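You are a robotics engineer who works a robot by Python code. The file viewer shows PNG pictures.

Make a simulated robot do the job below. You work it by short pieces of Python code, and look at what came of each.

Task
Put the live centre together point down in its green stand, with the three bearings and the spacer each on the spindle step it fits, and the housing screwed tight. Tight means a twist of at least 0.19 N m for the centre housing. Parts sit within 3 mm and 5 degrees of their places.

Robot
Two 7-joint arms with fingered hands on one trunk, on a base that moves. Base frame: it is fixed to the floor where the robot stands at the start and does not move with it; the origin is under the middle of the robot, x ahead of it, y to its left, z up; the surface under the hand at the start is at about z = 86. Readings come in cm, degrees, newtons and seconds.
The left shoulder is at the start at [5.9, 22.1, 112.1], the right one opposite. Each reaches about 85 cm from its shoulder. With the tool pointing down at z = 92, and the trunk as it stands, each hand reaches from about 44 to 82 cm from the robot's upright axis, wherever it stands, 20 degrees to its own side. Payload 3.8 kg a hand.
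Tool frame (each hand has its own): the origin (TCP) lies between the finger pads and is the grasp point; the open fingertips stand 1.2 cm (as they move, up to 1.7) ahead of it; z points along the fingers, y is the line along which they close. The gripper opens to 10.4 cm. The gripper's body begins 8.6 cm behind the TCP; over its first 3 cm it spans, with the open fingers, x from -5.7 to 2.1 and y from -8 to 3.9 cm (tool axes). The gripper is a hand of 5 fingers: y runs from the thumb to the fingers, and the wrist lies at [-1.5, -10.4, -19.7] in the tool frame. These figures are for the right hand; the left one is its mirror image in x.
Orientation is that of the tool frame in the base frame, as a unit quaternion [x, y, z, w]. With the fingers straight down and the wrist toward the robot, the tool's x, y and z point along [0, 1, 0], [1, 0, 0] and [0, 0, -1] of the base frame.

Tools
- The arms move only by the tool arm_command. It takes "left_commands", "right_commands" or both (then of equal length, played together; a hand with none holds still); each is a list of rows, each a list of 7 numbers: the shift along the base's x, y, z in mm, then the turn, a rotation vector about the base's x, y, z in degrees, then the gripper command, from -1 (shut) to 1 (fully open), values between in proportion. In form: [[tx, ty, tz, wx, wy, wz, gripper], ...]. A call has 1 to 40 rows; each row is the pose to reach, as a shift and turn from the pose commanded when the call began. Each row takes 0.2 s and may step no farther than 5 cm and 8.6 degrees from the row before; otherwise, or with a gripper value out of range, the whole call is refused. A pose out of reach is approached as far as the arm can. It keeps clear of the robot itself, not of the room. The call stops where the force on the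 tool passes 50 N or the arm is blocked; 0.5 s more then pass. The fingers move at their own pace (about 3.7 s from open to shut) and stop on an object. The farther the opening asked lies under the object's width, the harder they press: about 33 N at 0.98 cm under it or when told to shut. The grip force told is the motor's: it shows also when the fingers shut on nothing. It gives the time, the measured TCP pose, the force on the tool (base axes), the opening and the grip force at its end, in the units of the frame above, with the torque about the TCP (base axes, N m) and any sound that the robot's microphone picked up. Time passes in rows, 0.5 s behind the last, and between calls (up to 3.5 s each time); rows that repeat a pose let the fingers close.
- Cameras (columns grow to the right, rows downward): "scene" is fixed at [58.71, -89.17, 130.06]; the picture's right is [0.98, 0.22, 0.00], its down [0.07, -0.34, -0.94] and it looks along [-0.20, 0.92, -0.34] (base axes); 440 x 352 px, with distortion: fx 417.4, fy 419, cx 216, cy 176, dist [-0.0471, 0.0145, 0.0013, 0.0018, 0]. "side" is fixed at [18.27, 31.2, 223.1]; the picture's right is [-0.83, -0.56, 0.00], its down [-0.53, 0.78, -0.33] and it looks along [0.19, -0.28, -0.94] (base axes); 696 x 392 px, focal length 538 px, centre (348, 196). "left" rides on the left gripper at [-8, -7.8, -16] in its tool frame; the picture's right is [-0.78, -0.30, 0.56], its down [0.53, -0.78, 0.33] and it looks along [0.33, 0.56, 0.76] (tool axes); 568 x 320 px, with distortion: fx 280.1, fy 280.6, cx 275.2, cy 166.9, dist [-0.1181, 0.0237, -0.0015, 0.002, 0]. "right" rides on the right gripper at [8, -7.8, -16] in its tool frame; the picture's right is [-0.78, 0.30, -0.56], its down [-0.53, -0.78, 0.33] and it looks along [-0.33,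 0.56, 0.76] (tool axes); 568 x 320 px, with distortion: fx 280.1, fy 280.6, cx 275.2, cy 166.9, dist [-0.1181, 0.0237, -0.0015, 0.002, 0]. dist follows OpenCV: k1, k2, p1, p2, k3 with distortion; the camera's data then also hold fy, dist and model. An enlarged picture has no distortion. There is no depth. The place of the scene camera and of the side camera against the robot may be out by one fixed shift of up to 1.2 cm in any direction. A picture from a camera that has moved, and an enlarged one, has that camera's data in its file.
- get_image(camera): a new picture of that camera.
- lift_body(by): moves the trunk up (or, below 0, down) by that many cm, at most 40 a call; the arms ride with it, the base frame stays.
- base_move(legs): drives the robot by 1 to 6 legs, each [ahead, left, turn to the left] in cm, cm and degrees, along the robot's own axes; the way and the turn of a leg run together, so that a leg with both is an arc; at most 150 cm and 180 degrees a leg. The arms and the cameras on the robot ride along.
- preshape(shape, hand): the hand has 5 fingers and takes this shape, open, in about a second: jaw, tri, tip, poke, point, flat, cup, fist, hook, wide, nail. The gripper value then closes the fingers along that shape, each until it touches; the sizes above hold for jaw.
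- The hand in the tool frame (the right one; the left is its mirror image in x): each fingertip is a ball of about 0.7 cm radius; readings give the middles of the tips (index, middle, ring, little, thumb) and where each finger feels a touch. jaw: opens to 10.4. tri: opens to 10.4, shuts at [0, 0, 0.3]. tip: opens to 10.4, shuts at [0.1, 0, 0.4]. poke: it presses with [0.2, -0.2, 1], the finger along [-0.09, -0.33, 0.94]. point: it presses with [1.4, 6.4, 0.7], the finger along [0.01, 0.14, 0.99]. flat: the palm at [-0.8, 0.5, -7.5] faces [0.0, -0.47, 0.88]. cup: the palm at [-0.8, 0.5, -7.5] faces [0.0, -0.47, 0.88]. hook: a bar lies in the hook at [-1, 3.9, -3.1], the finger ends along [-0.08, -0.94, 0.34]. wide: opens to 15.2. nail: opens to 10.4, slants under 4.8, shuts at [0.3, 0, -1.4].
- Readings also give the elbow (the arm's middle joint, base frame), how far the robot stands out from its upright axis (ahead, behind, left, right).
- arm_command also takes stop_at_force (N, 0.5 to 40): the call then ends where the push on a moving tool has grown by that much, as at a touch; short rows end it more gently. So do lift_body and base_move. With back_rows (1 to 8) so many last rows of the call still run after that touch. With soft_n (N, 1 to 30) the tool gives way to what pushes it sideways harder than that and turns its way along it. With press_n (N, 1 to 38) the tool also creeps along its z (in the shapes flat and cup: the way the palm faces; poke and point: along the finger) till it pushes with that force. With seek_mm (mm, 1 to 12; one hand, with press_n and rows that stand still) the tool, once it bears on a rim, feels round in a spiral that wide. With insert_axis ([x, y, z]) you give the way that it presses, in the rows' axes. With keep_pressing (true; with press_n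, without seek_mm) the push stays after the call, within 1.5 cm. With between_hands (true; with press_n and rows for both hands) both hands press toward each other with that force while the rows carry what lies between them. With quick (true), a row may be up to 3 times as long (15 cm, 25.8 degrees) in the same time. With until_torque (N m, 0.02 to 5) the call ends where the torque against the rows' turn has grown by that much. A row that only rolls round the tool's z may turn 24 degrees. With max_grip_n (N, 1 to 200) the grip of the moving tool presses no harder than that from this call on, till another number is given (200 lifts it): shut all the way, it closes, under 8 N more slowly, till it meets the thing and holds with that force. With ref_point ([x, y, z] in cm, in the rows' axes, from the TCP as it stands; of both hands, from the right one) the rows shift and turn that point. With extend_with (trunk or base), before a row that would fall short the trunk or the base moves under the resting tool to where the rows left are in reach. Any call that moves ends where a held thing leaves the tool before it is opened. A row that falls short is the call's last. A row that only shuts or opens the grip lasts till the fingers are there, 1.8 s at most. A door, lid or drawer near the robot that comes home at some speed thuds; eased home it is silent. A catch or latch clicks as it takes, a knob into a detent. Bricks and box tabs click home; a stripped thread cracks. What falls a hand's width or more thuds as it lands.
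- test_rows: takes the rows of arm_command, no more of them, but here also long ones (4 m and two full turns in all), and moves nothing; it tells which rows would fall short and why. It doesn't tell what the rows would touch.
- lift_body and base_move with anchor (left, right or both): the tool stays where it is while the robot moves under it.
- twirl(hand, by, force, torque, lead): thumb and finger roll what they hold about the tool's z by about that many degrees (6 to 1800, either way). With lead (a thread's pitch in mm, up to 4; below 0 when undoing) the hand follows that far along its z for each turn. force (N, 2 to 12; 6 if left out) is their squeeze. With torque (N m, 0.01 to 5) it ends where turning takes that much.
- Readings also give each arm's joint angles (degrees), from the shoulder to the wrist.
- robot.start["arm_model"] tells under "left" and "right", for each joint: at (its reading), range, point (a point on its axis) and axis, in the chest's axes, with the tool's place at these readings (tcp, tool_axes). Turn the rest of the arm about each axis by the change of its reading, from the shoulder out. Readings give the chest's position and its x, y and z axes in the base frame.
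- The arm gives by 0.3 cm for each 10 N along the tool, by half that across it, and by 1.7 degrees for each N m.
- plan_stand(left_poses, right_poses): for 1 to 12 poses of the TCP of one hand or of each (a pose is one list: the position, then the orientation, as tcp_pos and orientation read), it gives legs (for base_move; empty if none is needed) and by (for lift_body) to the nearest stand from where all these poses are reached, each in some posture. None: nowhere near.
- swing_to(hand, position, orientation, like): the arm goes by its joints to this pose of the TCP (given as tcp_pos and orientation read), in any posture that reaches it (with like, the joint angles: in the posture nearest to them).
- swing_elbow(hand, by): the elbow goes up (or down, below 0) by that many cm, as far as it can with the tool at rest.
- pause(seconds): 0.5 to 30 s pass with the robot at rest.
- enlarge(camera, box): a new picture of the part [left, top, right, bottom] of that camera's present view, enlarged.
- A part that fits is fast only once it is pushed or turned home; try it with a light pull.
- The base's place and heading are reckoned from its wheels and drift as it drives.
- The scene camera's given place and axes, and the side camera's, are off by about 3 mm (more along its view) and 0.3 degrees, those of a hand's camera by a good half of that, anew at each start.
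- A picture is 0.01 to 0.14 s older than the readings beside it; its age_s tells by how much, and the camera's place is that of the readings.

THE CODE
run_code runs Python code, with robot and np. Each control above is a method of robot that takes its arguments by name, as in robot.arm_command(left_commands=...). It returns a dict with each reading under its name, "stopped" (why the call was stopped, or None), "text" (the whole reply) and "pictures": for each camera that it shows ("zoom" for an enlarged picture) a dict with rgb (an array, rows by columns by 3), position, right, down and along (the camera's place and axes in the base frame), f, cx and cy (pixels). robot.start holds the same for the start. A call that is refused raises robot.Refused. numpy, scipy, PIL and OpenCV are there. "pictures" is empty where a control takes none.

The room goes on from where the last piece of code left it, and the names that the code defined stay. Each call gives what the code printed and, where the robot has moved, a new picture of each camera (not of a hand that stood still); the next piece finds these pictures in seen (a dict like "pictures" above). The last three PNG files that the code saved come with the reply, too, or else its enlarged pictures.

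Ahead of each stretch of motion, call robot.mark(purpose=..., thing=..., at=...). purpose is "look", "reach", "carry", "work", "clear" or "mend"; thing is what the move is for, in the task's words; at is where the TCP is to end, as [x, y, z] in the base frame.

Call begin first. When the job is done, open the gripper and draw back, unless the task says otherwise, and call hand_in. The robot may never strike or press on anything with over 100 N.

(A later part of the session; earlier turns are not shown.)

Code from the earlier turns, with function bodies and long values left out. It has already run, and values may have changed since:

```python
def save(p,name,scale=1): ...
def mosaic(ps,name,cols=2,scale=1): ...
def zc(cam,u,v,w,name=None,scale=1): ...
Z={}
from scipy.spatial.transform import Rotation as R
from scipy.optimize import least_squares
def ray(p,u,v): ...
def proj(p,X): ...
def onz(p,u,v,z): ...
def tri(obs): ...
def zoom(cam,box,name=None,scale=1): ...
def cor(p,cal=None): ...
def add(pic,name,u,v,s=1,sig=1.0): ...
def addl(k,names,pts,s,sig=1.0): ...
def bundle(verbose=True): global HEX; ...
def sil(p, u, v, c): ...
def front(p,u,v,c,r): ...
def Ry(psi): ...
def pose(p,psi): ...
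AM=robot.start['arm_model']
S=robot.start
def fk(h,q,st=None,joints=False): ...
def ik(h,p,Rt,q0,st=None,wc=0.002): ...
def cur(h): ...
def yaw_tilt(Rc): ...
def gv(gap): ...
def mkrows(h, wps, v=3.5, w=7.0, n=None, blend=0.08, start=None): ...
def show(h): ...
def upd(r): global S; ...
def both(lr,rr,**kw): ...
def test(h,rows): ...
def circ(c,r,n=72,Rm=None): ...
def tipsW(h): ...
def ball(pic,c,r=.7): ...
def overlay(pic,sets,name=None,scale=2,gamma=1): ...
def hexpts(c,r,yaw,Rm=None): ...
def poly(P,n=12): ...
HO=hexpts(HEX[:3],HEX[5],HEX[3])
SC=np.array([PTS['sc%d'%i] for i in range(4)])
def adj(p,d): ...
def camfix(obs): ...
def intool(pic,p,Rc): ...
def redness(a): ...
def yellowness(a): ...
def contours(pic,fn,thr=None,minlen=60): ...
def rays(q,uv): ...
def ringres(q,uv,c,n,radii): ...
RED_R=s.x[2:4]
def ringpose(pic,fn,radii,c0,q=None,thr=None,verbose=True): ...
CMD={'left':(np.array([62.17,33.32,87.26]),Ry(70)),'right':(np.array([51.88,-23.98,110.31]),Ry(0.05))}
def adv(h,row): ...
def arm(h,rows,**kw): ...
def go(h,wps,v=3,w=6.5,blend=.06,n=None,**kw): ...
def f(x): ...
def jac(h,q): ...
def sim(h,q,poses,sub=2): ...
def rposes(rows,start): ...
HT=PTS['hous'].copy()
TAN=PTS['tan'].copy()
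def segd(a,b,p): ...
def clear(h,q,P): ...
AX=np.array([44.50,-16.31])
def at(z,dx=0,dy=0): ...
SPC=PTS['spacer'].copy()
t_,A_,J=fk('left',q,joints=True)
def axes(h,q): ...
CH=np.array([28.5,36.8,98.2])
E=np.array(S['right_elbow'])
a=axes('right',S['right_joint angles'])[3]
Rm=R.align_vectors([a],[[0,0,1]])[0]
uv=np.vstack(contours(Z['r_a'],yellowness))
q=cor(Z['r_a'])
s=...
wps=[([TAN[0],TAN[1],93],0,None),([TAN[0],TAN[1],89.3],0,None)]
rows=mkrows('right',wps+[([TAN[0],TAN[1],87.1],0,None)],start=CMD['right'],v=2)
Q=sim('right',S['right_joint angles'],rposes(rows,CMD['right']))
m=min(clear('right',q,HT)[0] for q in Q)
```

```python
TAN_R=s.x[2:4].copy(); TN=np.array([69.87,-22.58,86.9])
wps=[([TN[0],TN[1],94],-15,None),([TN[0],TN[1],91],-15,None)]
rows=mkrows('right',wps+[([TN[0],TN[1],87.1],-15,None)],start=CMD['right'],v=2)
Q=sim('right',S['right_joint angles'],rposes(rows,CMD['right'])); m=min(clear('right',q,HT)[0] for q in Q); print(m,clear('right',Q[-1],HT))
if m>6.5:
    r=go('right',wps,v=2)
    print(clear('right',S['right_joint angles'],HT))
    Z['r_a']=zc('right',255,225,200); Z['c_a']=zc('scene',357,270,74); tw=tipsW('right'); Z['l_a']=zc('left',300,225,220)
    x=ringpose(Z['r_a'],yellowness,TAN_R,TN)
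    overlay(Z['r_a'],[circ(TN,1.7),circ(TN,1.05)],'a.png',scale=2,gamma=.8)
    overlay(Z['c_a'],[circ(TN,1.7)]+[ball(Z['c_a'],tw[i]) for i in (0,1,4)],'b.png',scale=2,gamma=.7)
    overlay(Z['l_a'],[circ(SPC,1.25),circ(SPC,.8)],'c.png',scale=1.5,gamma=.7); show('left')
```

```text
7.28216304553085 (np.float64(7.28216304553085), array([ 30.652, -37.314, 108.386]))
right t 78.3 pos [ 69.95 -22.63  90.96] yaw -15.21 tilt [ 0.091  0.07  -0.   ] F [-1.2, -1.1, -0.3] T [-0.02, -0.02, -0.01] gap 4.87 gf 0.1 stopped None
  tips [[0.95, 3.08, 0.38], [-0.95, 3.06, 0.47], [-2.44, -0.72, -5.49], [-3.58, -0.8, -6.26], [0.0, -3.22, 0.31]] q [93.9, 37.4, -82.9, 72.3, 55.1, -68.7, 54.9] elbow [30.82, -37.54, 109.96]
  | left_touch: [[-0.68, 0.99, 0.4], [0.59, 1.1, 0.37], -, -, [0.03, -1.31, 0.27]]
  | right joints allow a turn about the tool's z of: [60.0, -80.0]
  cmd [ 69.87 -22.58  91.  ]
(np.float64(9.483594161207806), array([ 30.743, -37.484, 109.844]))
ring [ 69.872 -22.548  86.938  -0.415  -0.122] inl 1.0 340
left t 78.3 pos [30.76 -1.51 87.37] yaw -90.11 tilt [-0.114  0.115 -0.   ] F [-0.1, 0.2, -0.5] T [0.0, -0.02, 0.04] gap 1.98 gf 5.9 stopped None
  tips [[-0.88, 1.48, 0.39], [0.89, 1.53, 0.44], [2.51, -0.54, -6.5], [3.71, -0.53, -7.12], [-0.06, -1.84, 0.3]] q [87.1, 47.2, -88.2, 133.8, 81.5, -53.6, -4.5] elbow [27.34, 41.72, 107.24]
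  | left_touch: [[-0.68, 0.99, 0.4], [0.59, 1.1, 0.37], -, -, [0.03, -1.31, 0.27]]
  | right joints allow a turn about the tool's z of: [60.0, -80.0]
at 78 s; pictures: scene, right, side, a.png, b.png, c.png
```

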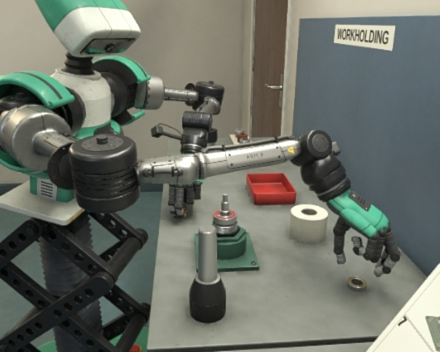

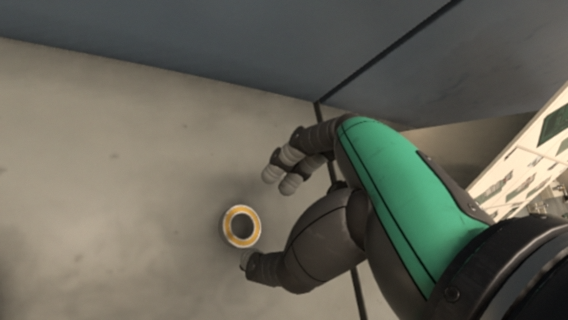

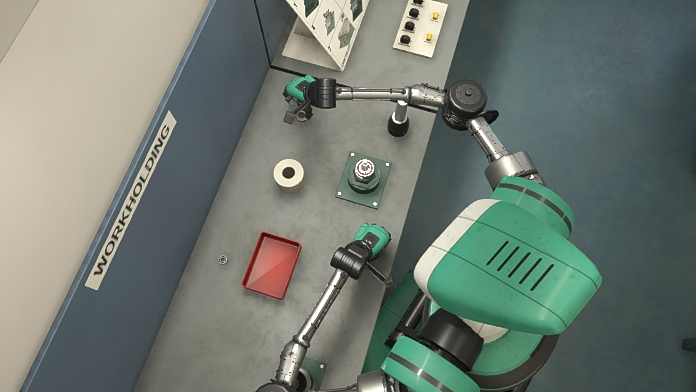

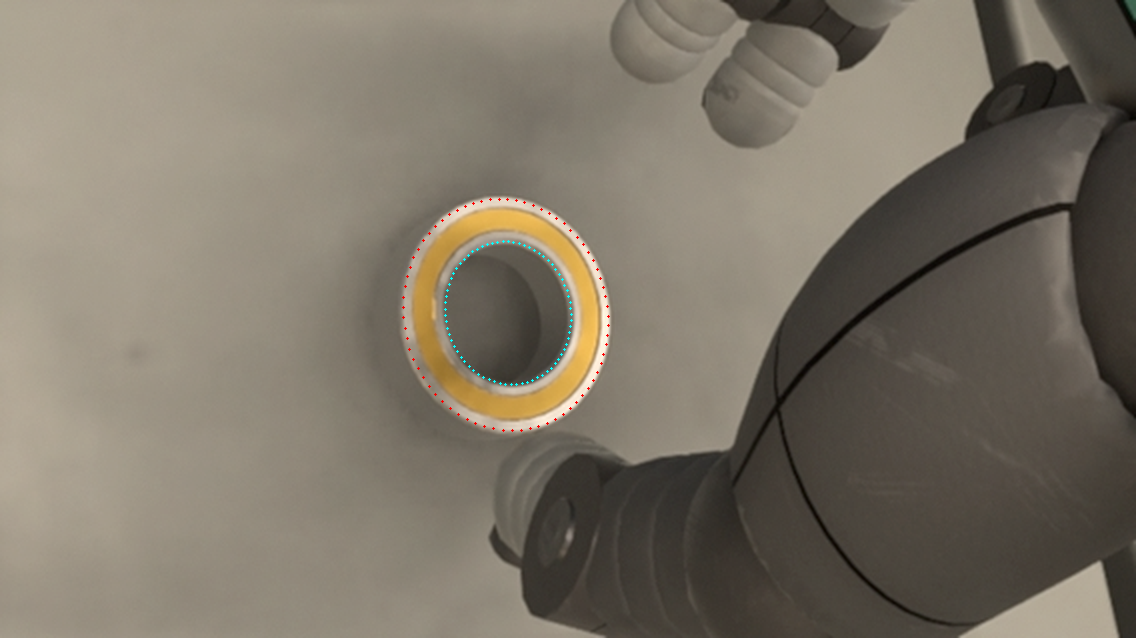

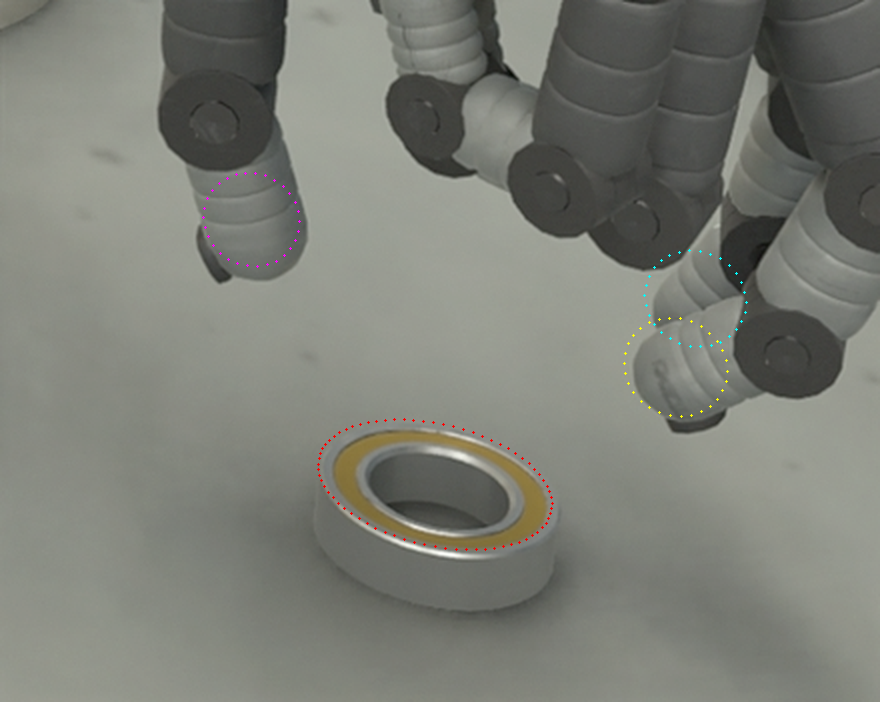

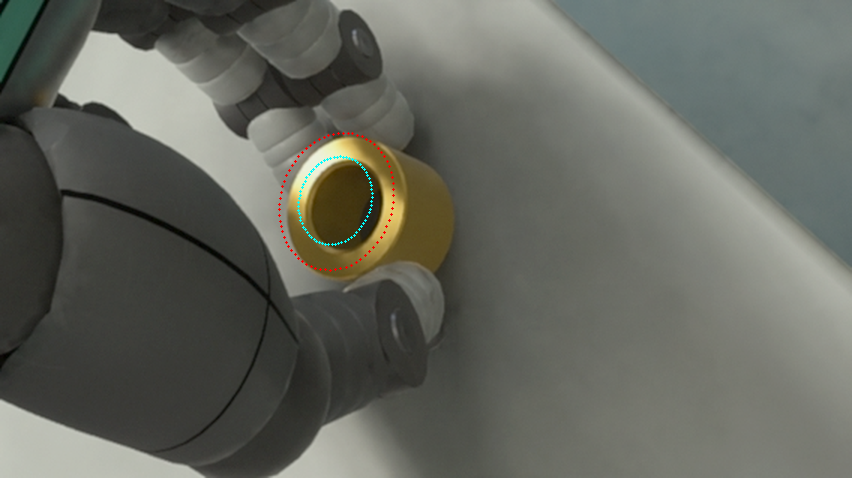

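```python
r=go('right',[([69.80,-22.50,87.15],-15,None)],v=.6,stop_at_force=4)
p,Rc=cur('right')
if np.linalg.norm(p[:2]-[69.87,-22.55])<.3 and p[2]<87.25:
    r=arm('right',[[0,0,0,0,0,0,-1]],max_grip_n=10)
Z['r_a']=zc('right',255,225,200); Z['c_a']=zc('scene',357,275,74); tw=tipsW('right')
x=ringpose(Z['r_a'],yellowness,TAN_R,TN); p,Rc=cur('right'); print(Rc.inv().apply(x[:3]-p))
overlay(Z['r_a'],[circ(TN,1.7),circ(TN,1.05)],'a.png',scale=2,gamma=.8)
overlay(Z['c_a'],[circ(TN,1.7)]+[ball(Z['c_a'],tw[i]) for i in (0,1,4)],'b.png',scale=2,gamma=.7);
```

```text
right t 80.7 pos [ 69.79 -22.54  87.23] yaw -15.11 tilt [ 0.091  0.07  -0.   ] F [0.7, -0.1, 2.1] T [-0.07, -0.05, 0.0] gap 4.85 gf 0.1 stopped None
  tips [[0.95, 3.08, 0.38], [-0.95, 3.06, 0.47], [-2.44, -0.72, -5.49], [-3.58, -0.8, -6.26], [0.0, -3.22, 0.31]] q [90.3, 37.3, -83.5, 72.2, 52.4, -65.5, 56.8] elbow [30.63, -37.56, 108.27]
  | left_touch: [[-0.72, 1.03, 0.35], [0.54, 1.05, 0.38], -, -, [-0.02, -1.3, 0.33]]
  | right_touch: [-, [-1.32, 2.98, 1.22], -, -, -]
  | right joints allow a turn about the tool's z of: [60.0, -80.0]
  cmd [ 69.8  -22.5   87.15]
right t 82.6 pos [ 69.67 -22.55  87.24] yaw -15.11 tilt [ 0.252  0.048 -0.   ] F [-0.3, 0.1, 2.7] T [0.04, 0.06, 0.01] gap 2.82 gf 10.0 stopped None
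  tips [[0.88, 2.04, 0.36], [-0.77, 1.9, 0.24], [-2.49, -0.79, -6.0], [-3.51, -0.76, -6.76], [-0.04, -2.32, 0.28]] q [90.3, 37.3, -83.5, 72.2, 52.6, -65.6, 56.8] elbow [30.63, -37.56, 108.27]
  | left_mean force: [-0.07, -0.04, 0.08]
  | left_touch: [[-0.7, 1.03, 0.45], [0.58, 1.14, 0.38], -, -, [-0.03, -1.28, 0.33]]
  | right_mean force: [-0.1, -0.06, 3.0]
  | right_touch: [[0.81, 1.59, 0.52], [-0.55, 1.39, 0.36], -, -, [0.21, -2.08, 0.44]]
  | right joints allow a turn about the tool's z of: [60.0, -80.0]
  cmd [ 69.8  -22.5   87.15]
ring [ 69.605 -22.353  87.027  -0.382   0.593] inl 0.9078947368421053 380
[ 0.172 -0.113  0.214]
at 83 s; pictures: scene, right, side, a.png, b.png
```

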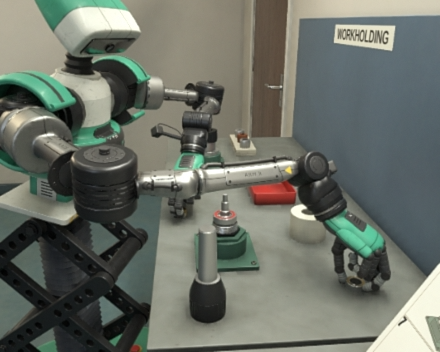

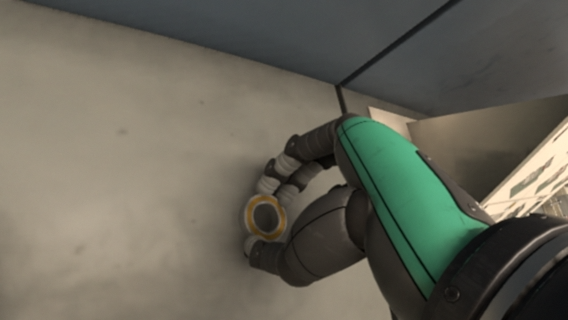

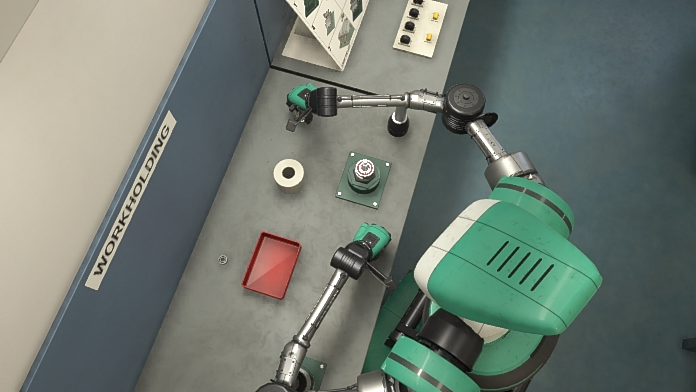

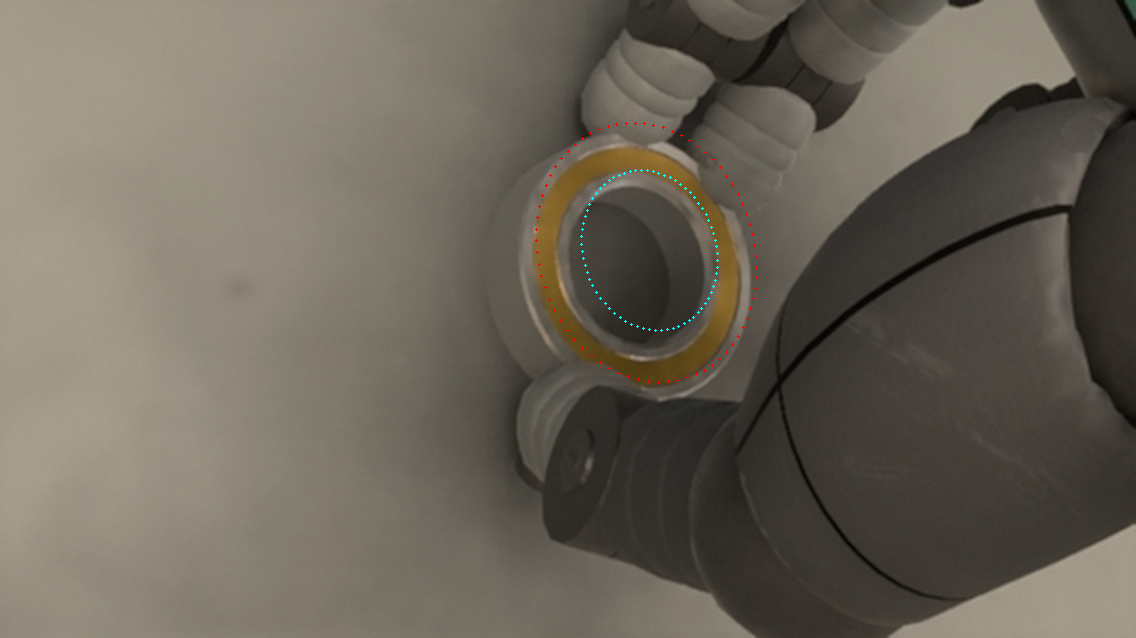

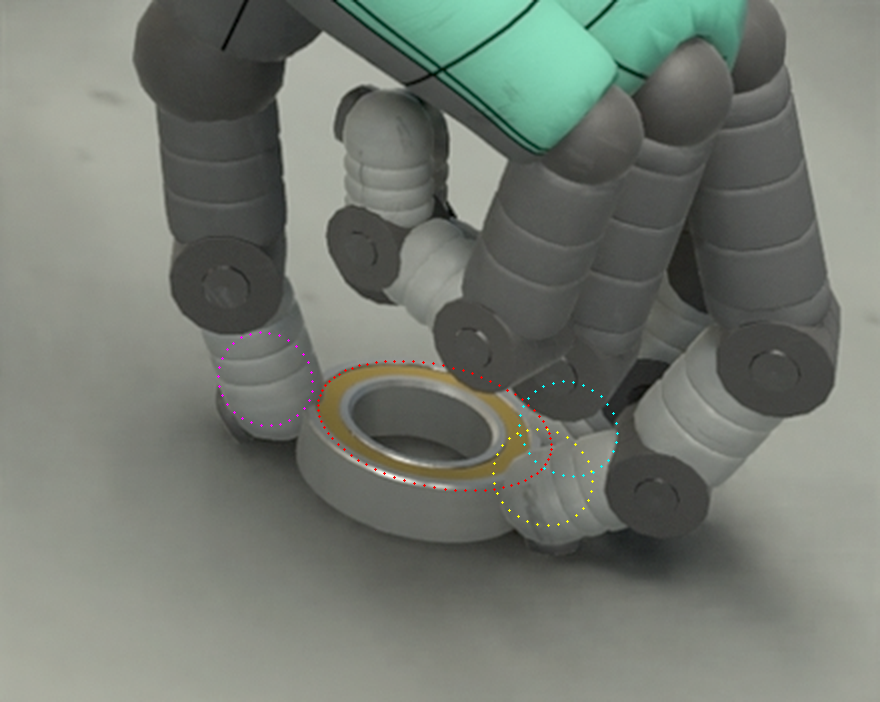

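```python
robot.mark(purpose='carry',thing='middle (tan) bearing onto the spindle',at=list(at(95.95)))
r=go('right',[([69.6,-22.45,89.6],-15,None)],v=.8)
Z['r_a']=zc('right',255,225,200); p,Rc=cur('right')
x=ringpose(Z['r_a'],yellowness,TAN_R,p-[0,0,.25]); o=Rc.inv().apply(x[:3]-p); print(o)
if abs(o[2]-.25)<.3 and np.abs(x[3:]).max()<5:
    d=-Ry(30).apply(o)
    r=go('right',[([66,-21.5,99],-8,None),([54,-18.5,103.5],14,None),(at(103,d[0],d[1]),30,None),(at(100.7,d[0],d[1]),30,None)],v=2.4,w=5,blend=.07)
    Z['r_a']=zc('right',250,225,220); Z['c_b']=zc('scene',228,205,74)
    p,Rc=cur('right'); x=ringpose(Z['r_a'],yellowness,TAN_R,p-[0,0,.25]); print(Rc.inv().apply(x[:3]-p))
    overlay(Z['c_b'],[circ(x[:3],1.7),circ(at(99.02),.42)],'b.png',scale=2,gamma=.7)
overlay(Z['r_a'],[circ(x[:3],1.7),circ(at(99.02),.42),poly(HO),SC,circ(at(94.7),2.05)],'a.png',scale=2,gamma=.7);
```

```text
right t 84.1 pos [ 69.46 -22.3   89.38] yaw -15.11 tilt [ 0.091  0.07  -0.   ] F [0.6, -0.9, -0.7] T [0.01, 0.0, -0.03] gap 2.64 gf 10.4 stopped None
  tips [[0.88, 2.04, 0.36], [-0.97, 1.91, 0.44], [-2.53, -0.4, -6.55], [-3.72, -0.58, -7.11], [0.01, -2.35, 0.33]] q [93.1, 38.0, -83.9, 73.8, 54.4, -67.8, 56.6] elbow [30.7, -37.67, 109.39]
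  | left_touch: [[-0.68, 1.03, 0.32], [0.58, 1.06, 0.41], -, -, [-0.03, -1.21, 0.36]]
  | right_touch: [[0.7, 1.47, 0.39], [-0.73, 1.34, 0.36], -, -, [0.17, -1.74, 0.35]]
  | right joints allow a turn about the tool's z of: [70.0, -80.0]
  cmd [ 69.6  -22.45  89.6 ]
ring [ 69.447 -22.311  89.364   0.206   0.076] inl 0.9365079365079365 378
[-0.014 -0.009  0.016]
right t 88.5 pos [ 44.45 -16.37 100.56] yaw 29.74 tilt [ 0.272  0.24  -0.   ] F [0.8, -0.1, -0.3] T [-0.01, 0.02, -0.01] gap 2.69 gf 10.0 stopped None
  tips [[0.92, 1.9, 0.43], [-0.97, 1.91, 0.44], [-2.52, -0.31, -6.53], [-3.72, -0.58, -7.11], [-0.01, -2.37, 0.33]] q [97.0, 71.8, -70.6, 130.7, 82.2, -71.1, 31.2] elbow [17.84, -48.98, 112.47]
  | left_touch: [[-0.66, 1.07, 0.35], [0.68, 1.1, 0.42], -, -, [-0.03, -1.26, 0.27]]
  | right_touch: [[0.77, 1.48, 0.4], [-0.75, 1.39, 0.44], -, -, [-0.04, -1.81, 0.3]]
  | right joints allow a turn about the tool's z of: [160.0, -190.0]
  cmd [ 44.501 -16.293 100.7  ]
ring [ 40.067 -15.071 105.422 -47.864 -11.447] inl 0.21510673234811165 609
[ 3.332 -3.167 -4.837]
at 89 s; pictures: scene, right, side, b.png, a.png
```

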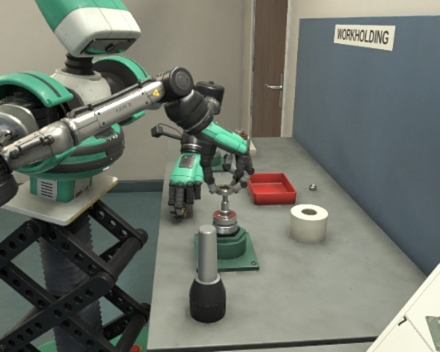

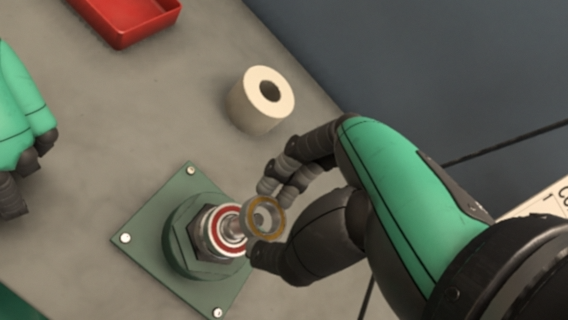

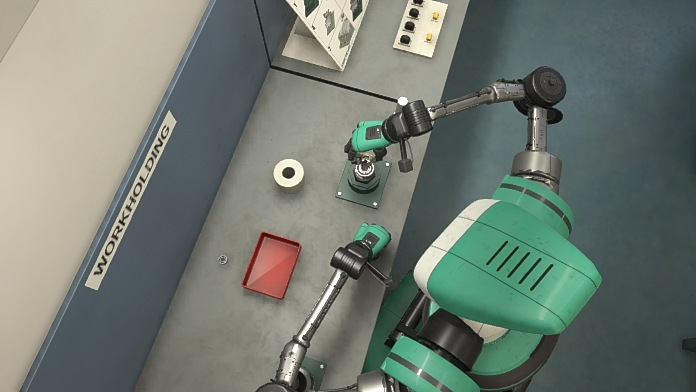

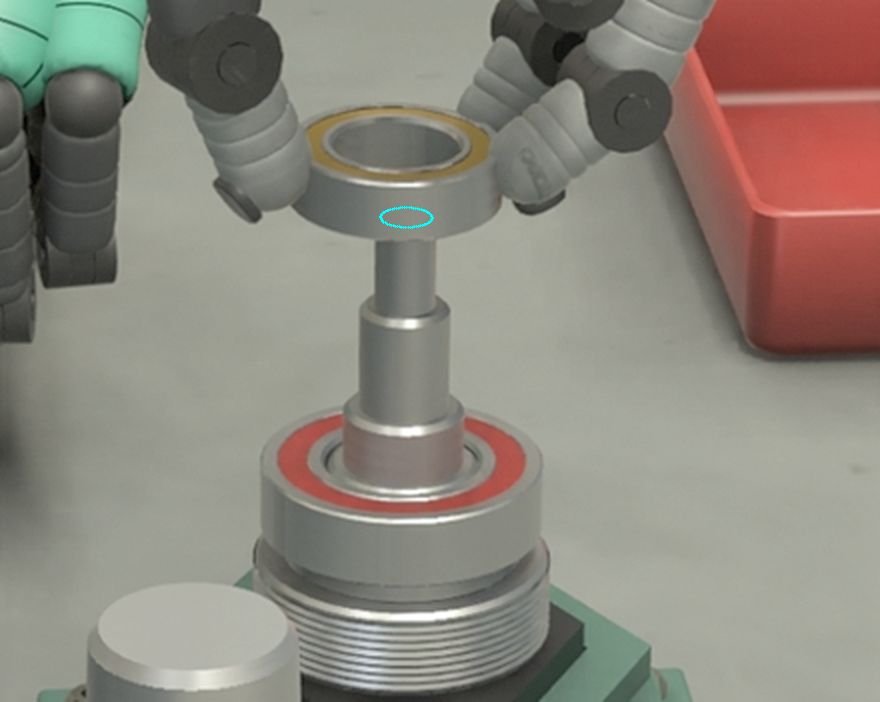

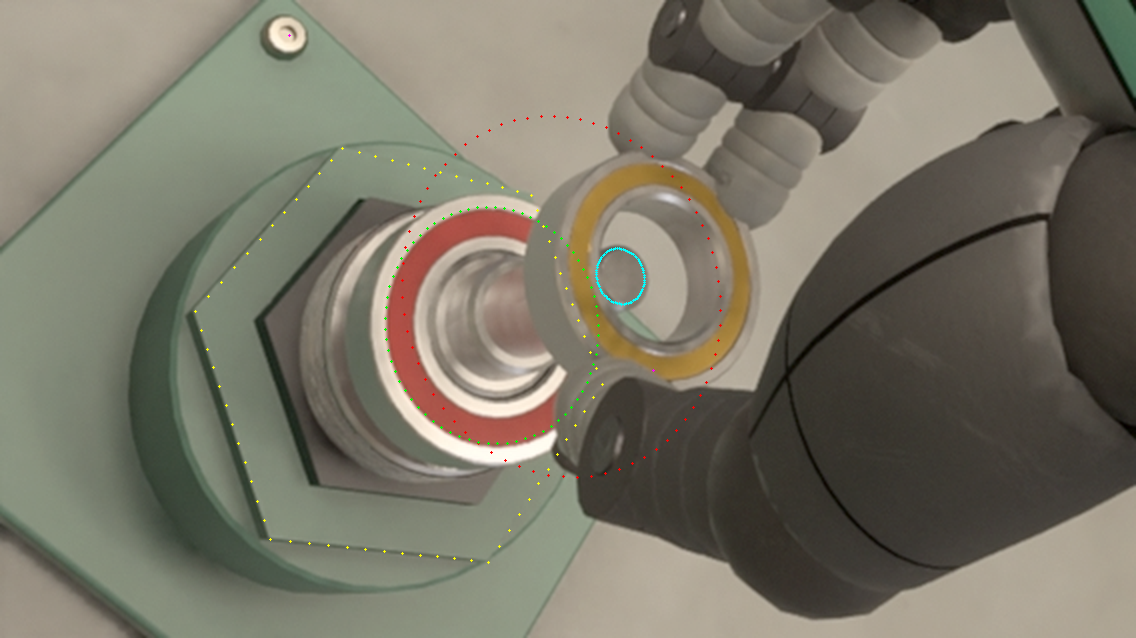

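```python
def yel2(a): a=a.astype(float); return (np.minimum(a[...,1],a[...,0])-a[...,2])/(a.sum(-1)+30)*3
def near(q,uv,c,radii,tol):
    e=ringres(q,uv,np.array(c),np.array([0,0,1.]),radii); return uv[np.abs(e)<tol]
def fixred(pic):
    uv=near(cor(pic),np.vstack(contours(pic,redness)),at(94.7),RED_R,.3)
    s=least_squares(lambda d:np.r_[ringres(adj(pic,np.r_[d,0,0,0]),uv,REDC,np.array([0,0,1.]),RED_R),d*.15],np.zeros(3),loss='cauchy',f_scale=.02)
    print('camfix',s.x,np.mean(np.abs(s.fun)<.02)); return adj(pic,np.r_[s.x,0,0,0])
def ring2(items,fn,radii,c0):
    D=[(q,near(q,np.vstack(contours(pic,fn,minlen=30)),c0,radii,.6)) for pic,q in items]
    f=lambda x:np.concatenate([ringres(q,uv,x[:3],R.from_rotvec(np.radians([x[3],x[4],0])).apply([0,0,1]),radii) for q,uv in D])
    s=least_squares(lambda x:f(np.r_[x,0,0]),c0,loss='soft_l1',f_scale=.05)
    s=least_squares(f,np.r_[s.x,0,0],loss='cauchy',f_scale=.015); print('ring',s.x,'inl',np.mean(np.abs(s.fun)<.03),[len(u) for q,u in D]); return s.x
q=cor(Z['c_b']); uv=near(q,np.vstack(contours(Z['c_b'],redness,thr=.45)),at(94.7),RED_R,.3)
s=least_squares(lambda x:ringres(q,uv,np.r_[x,94.70],np.array([0,0,1.]),RED_R),AX,loss='cauchy',f_scale=.02); print('red from scene',s.x)
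REDC=np.array([44.47,-16.32,94.70])
qa=fixred(Z['r_a'])
x=ring2([(Z['r_a'],qa),(Z['c_b'],cor(Z['c_b']))],yel2,TAN_R,[44.35,-16.35,100.3])
overlay(Z['c_b'],[circ(x[:3],r_) for r_ in TAN_R],'b.png',scale=2,gamma=.7);
```

```text
red from scene [ 44.47  -16.398]
camfix [-0.06   0.039  0.078] 0.9040590405904059
ring [ 44.35  -16.356 100.331   0.835   0.855] inl 0.726027397260274 [339, 245]
at 89 s; pictures: b.png
```

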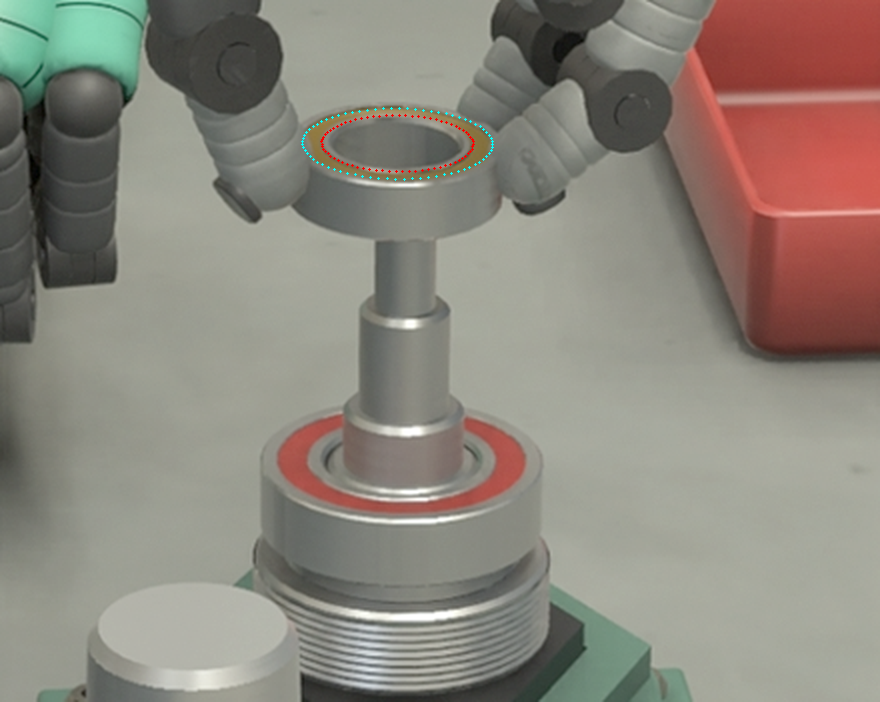

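```python
rows=[[1.4,.4,-z,-.6,-.6,0,-1] for z in (1.5,6,11,16,21,26,31,34)]
r=arm('right',rows,stop_at_force=5)
Z['r_a']=zc('right',250,225,220); Z['c_b']=zc('scene',228,210,74)
qa=fixred(Z['r_a']); x=ring2([(Z['r_a'],qa),(Z['c_b'],cor(Z['c_b']))],yel2,TAN_R,[44.48,-16.32,96.95])
d=(np.array([44.485,-16.315])-x[:2])*10
if not r['stopped'] and np.abs(d).max()<1.5 and abs(x[2]-96.95)<.3:
    dz=(x[2]-95.7)*10+1.2
    r=arm('right',[[d[0],d[1],-z,0,0,0,-1] for z in np.linspace(1.5,dz,7)],stop_at_force=5)
    Z['r_a']=zc('right',250,225,220); Z['c_b']=zc('scene',228,210,74)
    qa=fixred(Z['r_a']); x=ring2([(Z['r_a'],qa),(Z['c_b'],cor(Z['c_b']))],yel2,TAN_R,[44.48,-16.32,95.7])
overlay(Z['c_b'],[circ(at(95.7),1.7),circ(at(99.02),.42)],'b.png',scale=2,gamma=.7)
overlay(Z['r_a'],[circ(at(95.7),1.7),circ(at(99.02),.42)],'a.png',scale=2,gamma=.7);
```

```text
right t 90.5 pos [ 44.58 -16.37  97.36] yaw 29.74 tilt [-0.345 -0.595 -0.002] F [0.1, 0.3, -0.1] T [0.01, 0.01, 0.0] gap 2.69 gf 9.9 stopped None
  tips [[0.92, 1.9, 0.43], [-0.97, 1.91, 0.44], [-2.52, -0.31, -6.53], [-3.72, -0.58, -7.11], [-0.01, -2.37, 0.33]] q [95.2, 72.8, -75.3, 132.4, 76.1, -66.6, 32.5] elbow [17.19, -49.22, 111.9]
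  | left_touch: [[-0.7, 1.01, 0.42], [0.62, 1.11, 0.34], -, -, [0.01, -1.28, 0.3]]
  | right_touch: [[0.68, 1.53, 0.3], [-0.71, 1.5, 0.44], -, -, [0.02, -1.78, 0.35]]
  | right joints allow a turn about the tool's z of: [160.0, -200.0]
  cmd [ 44.641 -16.253  97.3  ]
camfix [-0.055  0.048  0.063] 0.8786407766990292
ring [ 44.598 -16.278  97.024   0.619   0.144] inl 0.7296747967479674 [296, 196]
right t 92.3 pos [ 44.46 -16.28  96.  ] yaw 29.84 tilt [-0.402 -0.694 -0.002] F [0.3, 0.9, 3.3] T [-0.04, -0.06, 0.02] gap 2.71 gf 9.9 stopped None
  tips [[0.92, 1.9, 0.43], [-0.97, 1.91, 0.44], [-2.52, -0.31, -6.53], [-3.72, -0.58, -7.11], [-0.18, -2.29, 0.27]] q [93.4, 73.4, -76.2, 133.1, 73.8, -64.9, 33.0] elbow [16.86, -49.36, 111.71]
  | left_touch: [[-0.73, 0.97, 0.42], [0.63, 1.11, 0.39], -, -, [0.02, -1.37, 0.25]]
  | right_touch: [[0.64, 1.53, 0.45], [-0.81, 1.54, 0.51], -, -, [0.07, -1.84, 0.25]]
  | right joints allow a turn about the tool's z of: [150.0, -200.0]
  cmd [ 44.528 -16.29   95.856]
camfix [-0.118  0.047  0.092] 0.5392670157068062
ring [ 44.492 -16.311  95.684   0.791   0.672] inl 0.6989247311827957 [275, 190]
at 92 s; pictures: scene, right, side, b.png, a.png
```

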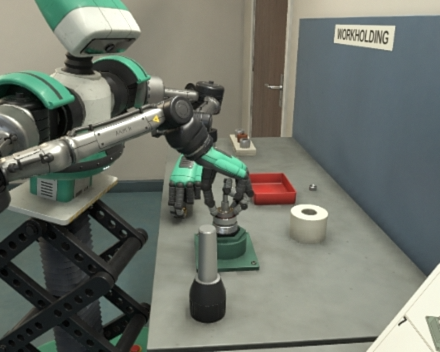

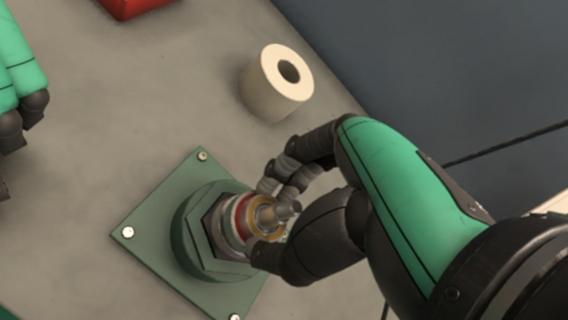

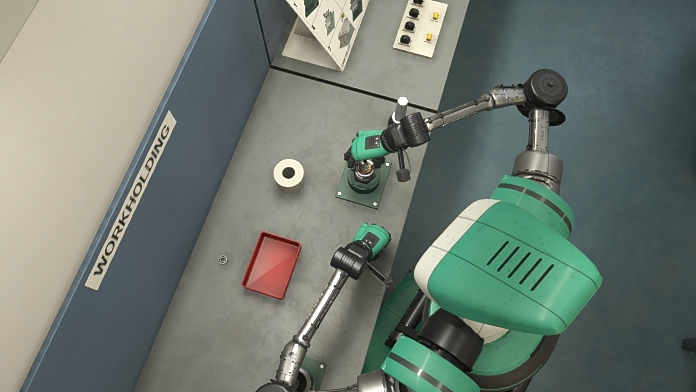

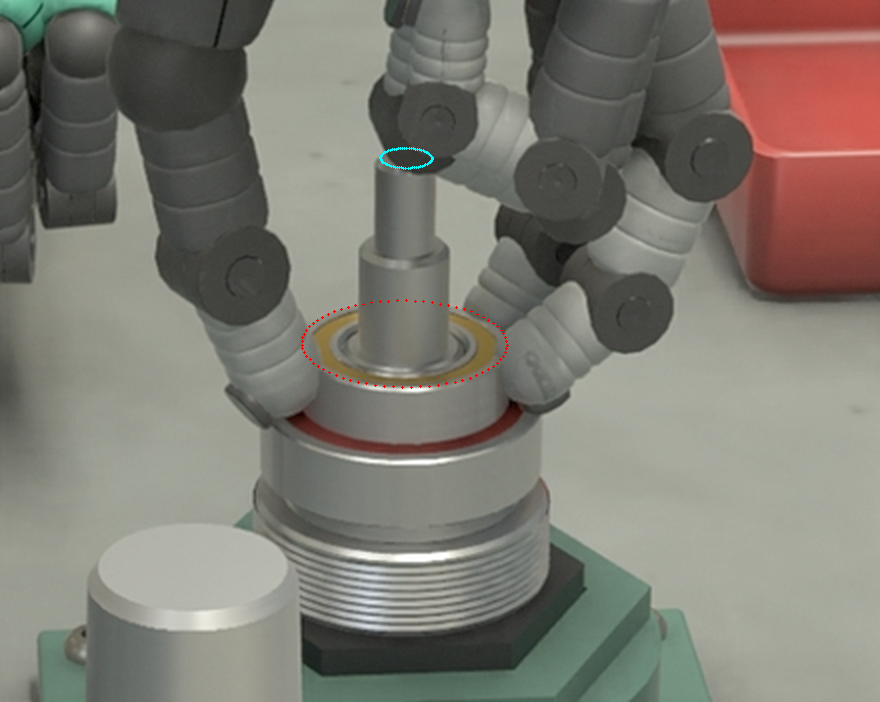

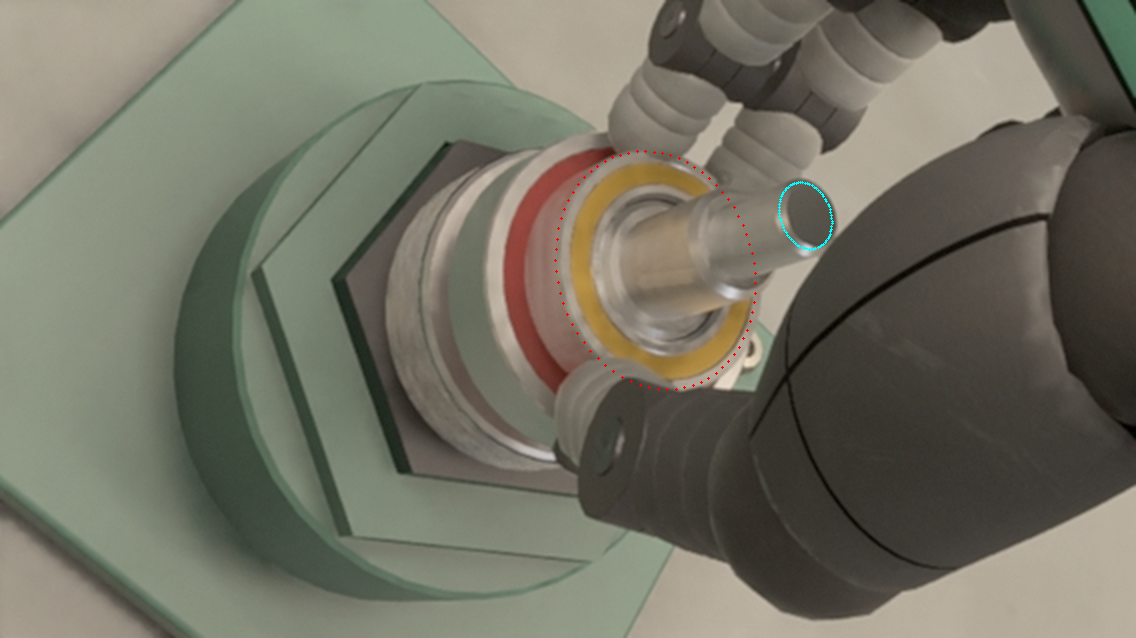

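```python
robot.mark(purpose='clear',thing='middle (tan) bearing',at=list(at(103)))
r=arm('right',[[0,0,0,0,0,0,gv(4.6)]])
robot.mark(purpose='reach',thing='housing',at=[HT[0],HT[1],99.45])
r=go('right',[(at(103.5,0,-.3),32,None),([HT[0],HT[1],111.5],60,None)],v=2.2,w=5,blend=.1)
Z['l_a']=zc('left',290,222,150)
# spacer pose in the left hand, from its top circles
p,Rc=cur('left')
overlay(Z['l_a'],[circ(p+[0,0,.33],1.25),circ(p+[0,0,.33],.8),circ(p+[0,0,-1.42],1.3)],'a.png',scale=2,gamma=.7)
Z['c_b']=zc('scene',228,210,74)
overlay(Z['c_b'],[circ(at(95.7),1.7),circ(at(99.02),.42)],'b.png',scale=2,gamma=.7); show('left')
```

```text
right t 93.9 pos [ 44.5  -16.26  95.92] yaw 29.74 tilt [-0.345 -0.595 -0.002] F [-0.5, 0.3, 0.7] T [0.01, -0.01, -0.01] gap 4.65 gf 0.1 stopped None
  tips [[0.91, 2.96, 0.4], [-0.97, 3.07, 0.39], [-2.52, -0.68, -5.81], [-3.71, -0.8, -6.32], [-0.03, -3.07, 0.29]] q [93.4, 73.4, -76.3, 133.0, 73.9, -65.0, 33.0] elbow [17.05, -49.14, 111.37]
  | left_mean force: [-0.07, 0.03, -0.33]
  | left_touch: [[-0.67, 0.99, 0.42], [0.63, 1.12, 0.4], -, -, [-0.01, -1.31, 0.29]]
  | right_mean force: [0.19, 0.38, 1.38]
  | right joints allow a turn about the tool's z of: [150.0, -200.0]
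  cmd [ 44.528 -16.29   95.856]
right t 97.8 pos [ 45.25 -34.96 111.57] yaw 59.98 tilt [-0.281 -0.162  0.   ] F [-0.2, 0.7, -0.8] T [0.01, -0.03, 0.0] gap 4.67 gf 0.1 stopped None
  tips [[0.91, 2.96, 0.4], [-0.92, 2.97, 0.37], [-2.53, -0.69, -5.57], [-3.71, -0.83, -6.22], [-0.03, -3.07, 0.29]] q [103.4, 79.2, -61.7, 95.5, 117.9, -92.1, -35.3] elbow [13.71, -50.35, 114.24]
  | left_touch: [[-0.7, 0.98, 0.4], [0.65, 1.04, 0.37], -, -, [0.03, -1.3, 0.28]]
  | right joints allow a turn about the tool's z of: [110.0, -50.0]
  cmd [ 45.395 -35.052 111.5  ]
left t 97.8 pos [30.75 -1.51 87.37] yaw -90.11 tilt [-0.114  0.115 -0.   ] F [-0.1, -0.2, 0.8] T [0.02, 0.02, 0.04] gap 1.98 gf 5.6 stopped None
  tips [[-0.88, 1.48, 0.39], [0.89, 1.53, 0.44], [2.51, -0.54, -6.5], [3.71, -0.53, -7.12], [-0.06, -1.84, 0.3]] q [87.1, 47.2, -88.2, 133.8, 81.5, -53.5, -4.5] elbow [27.34, 41.72, 107.24]
  | left_touch: [[-0.7, 0.98, 0.4], [0.65, 1.04, 0.37], -, -, [0.03, -1.3, 0.28]]
  | right joints allow a turn about the tool's z of: [110.0, -50.0]
at 98 s; pictures: scene, right, side, a.png, b.png
```

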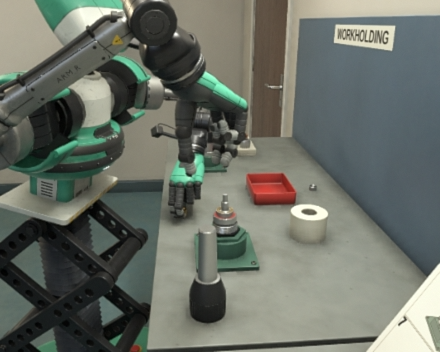

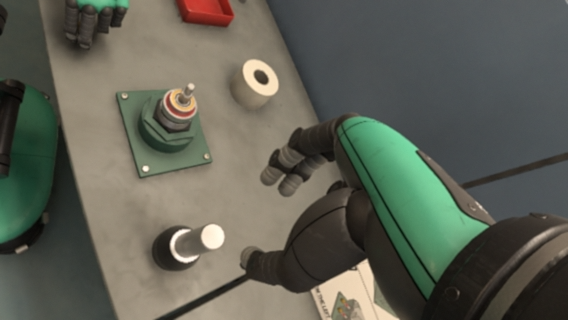

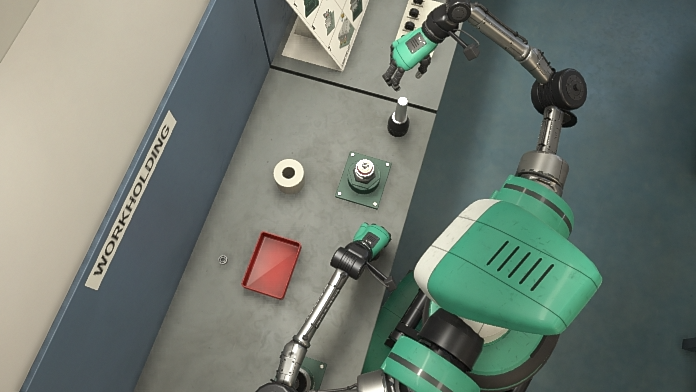

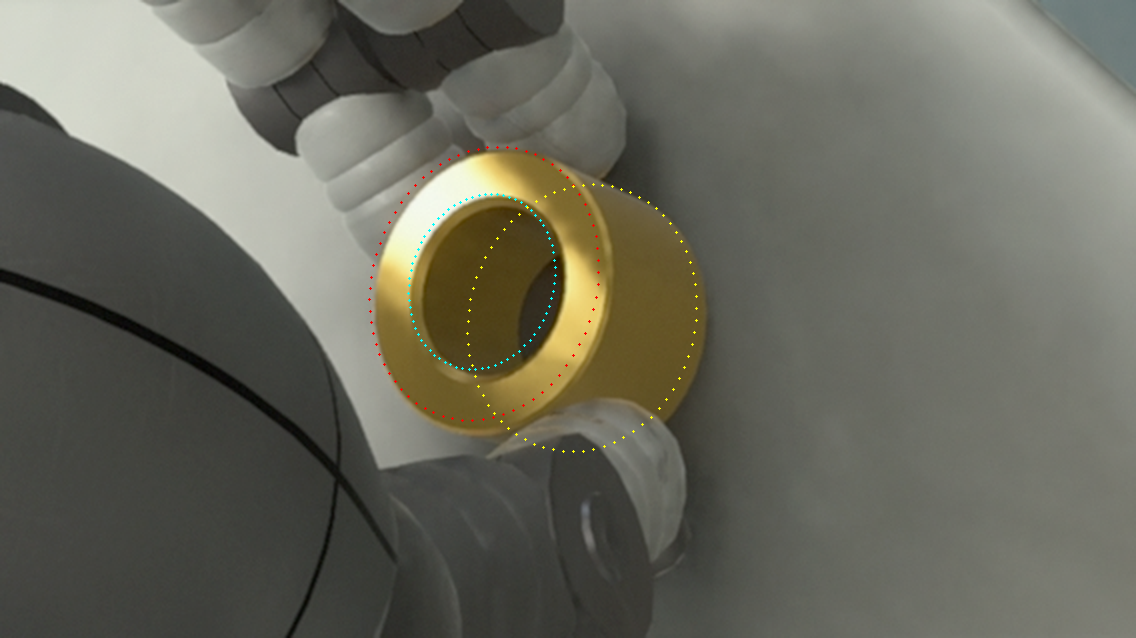

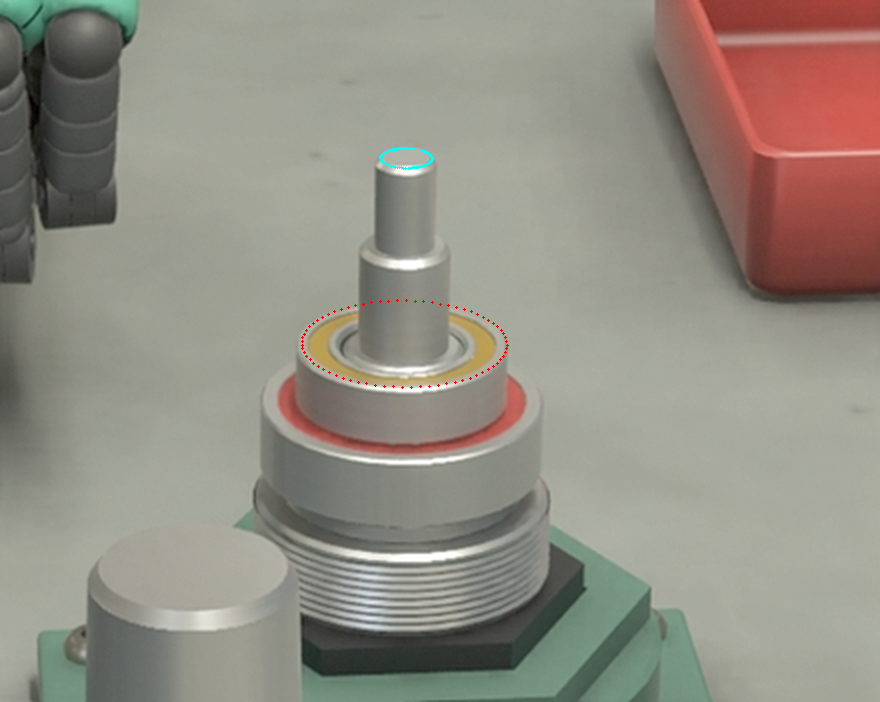

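```python
AX=np.array([44.48,-16.31])
robot.mark(purpose='carry',thing='spacer onto the spindle',at=list(at(97.15)))
r=go('left',[([31.8,-2.6,96],-85,None),([39,-10.5,103.5],-52,None),(at(103.5,.15,0),-30,None),(at(100.95,.15,0),-30,None)],v=2.2,w=5.5,blend=.07)
def views(zc_=200):
    Z['l_a']=zc('left',300,225,200); Z['c_b']=zc('scene',226,zc_,74)
    u,v=proj(cor(RP),at(98.5))[0]; Z['r_a']=zc('right',u,v,120)
RP=robot.get_image(camera='right')['pictures']['right']; RP['cam']='right'
views()
def stack(): return [circ(at(99.02),.42),circ(at(95.7),1.54),circ(at(94.7),2.05)]
M=[circ(at(101.15),1.3),circ(at(99.4),1.3)]+stack()
overlay(Z['l_a'],M,'a.png',scale=2,gamma=.7); overlay(Z['c_b'],M,'b.png',scale=2,gamma=.7); overlay(Z['r_a'],M,'c.png',scale=2,gamma=.7);
```

```text
left t 102.2 pos [ 44.48 -16.31 100.99] yaw -30.41 tilt [-0.114  0.199  0.   ] F [0.7, 0.2, -0.6] T [0.02, -0.01, -0.02] gap 1.81 gf 5.2 stopped None
  tips [[-0.82, 1.52, 0.41], [0.85, 1.54, 0.24], [2.45, -0.6, -6.51], [3.71, -0.53, -7.12], [0.04, -1.98, 0.3]] q [111.6, 7.9, -86.5, 99.1, 69.5, -75.8, 64.9] elbow [34.55, 23.33, 118.42]
  | left_touch: [[-0.62, 1.03, 0.42], [0.52, 1.04, 0.42], -, -, [-0.01, -1.34, 0.29]]
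  | left joints allow a turn about the tool's z of: [130.0, -80.0]
  cmd [ 44.63 -16.31 100.95]
at 102 s; pictures: scene, left, side, a.png, b.png, c.png
```

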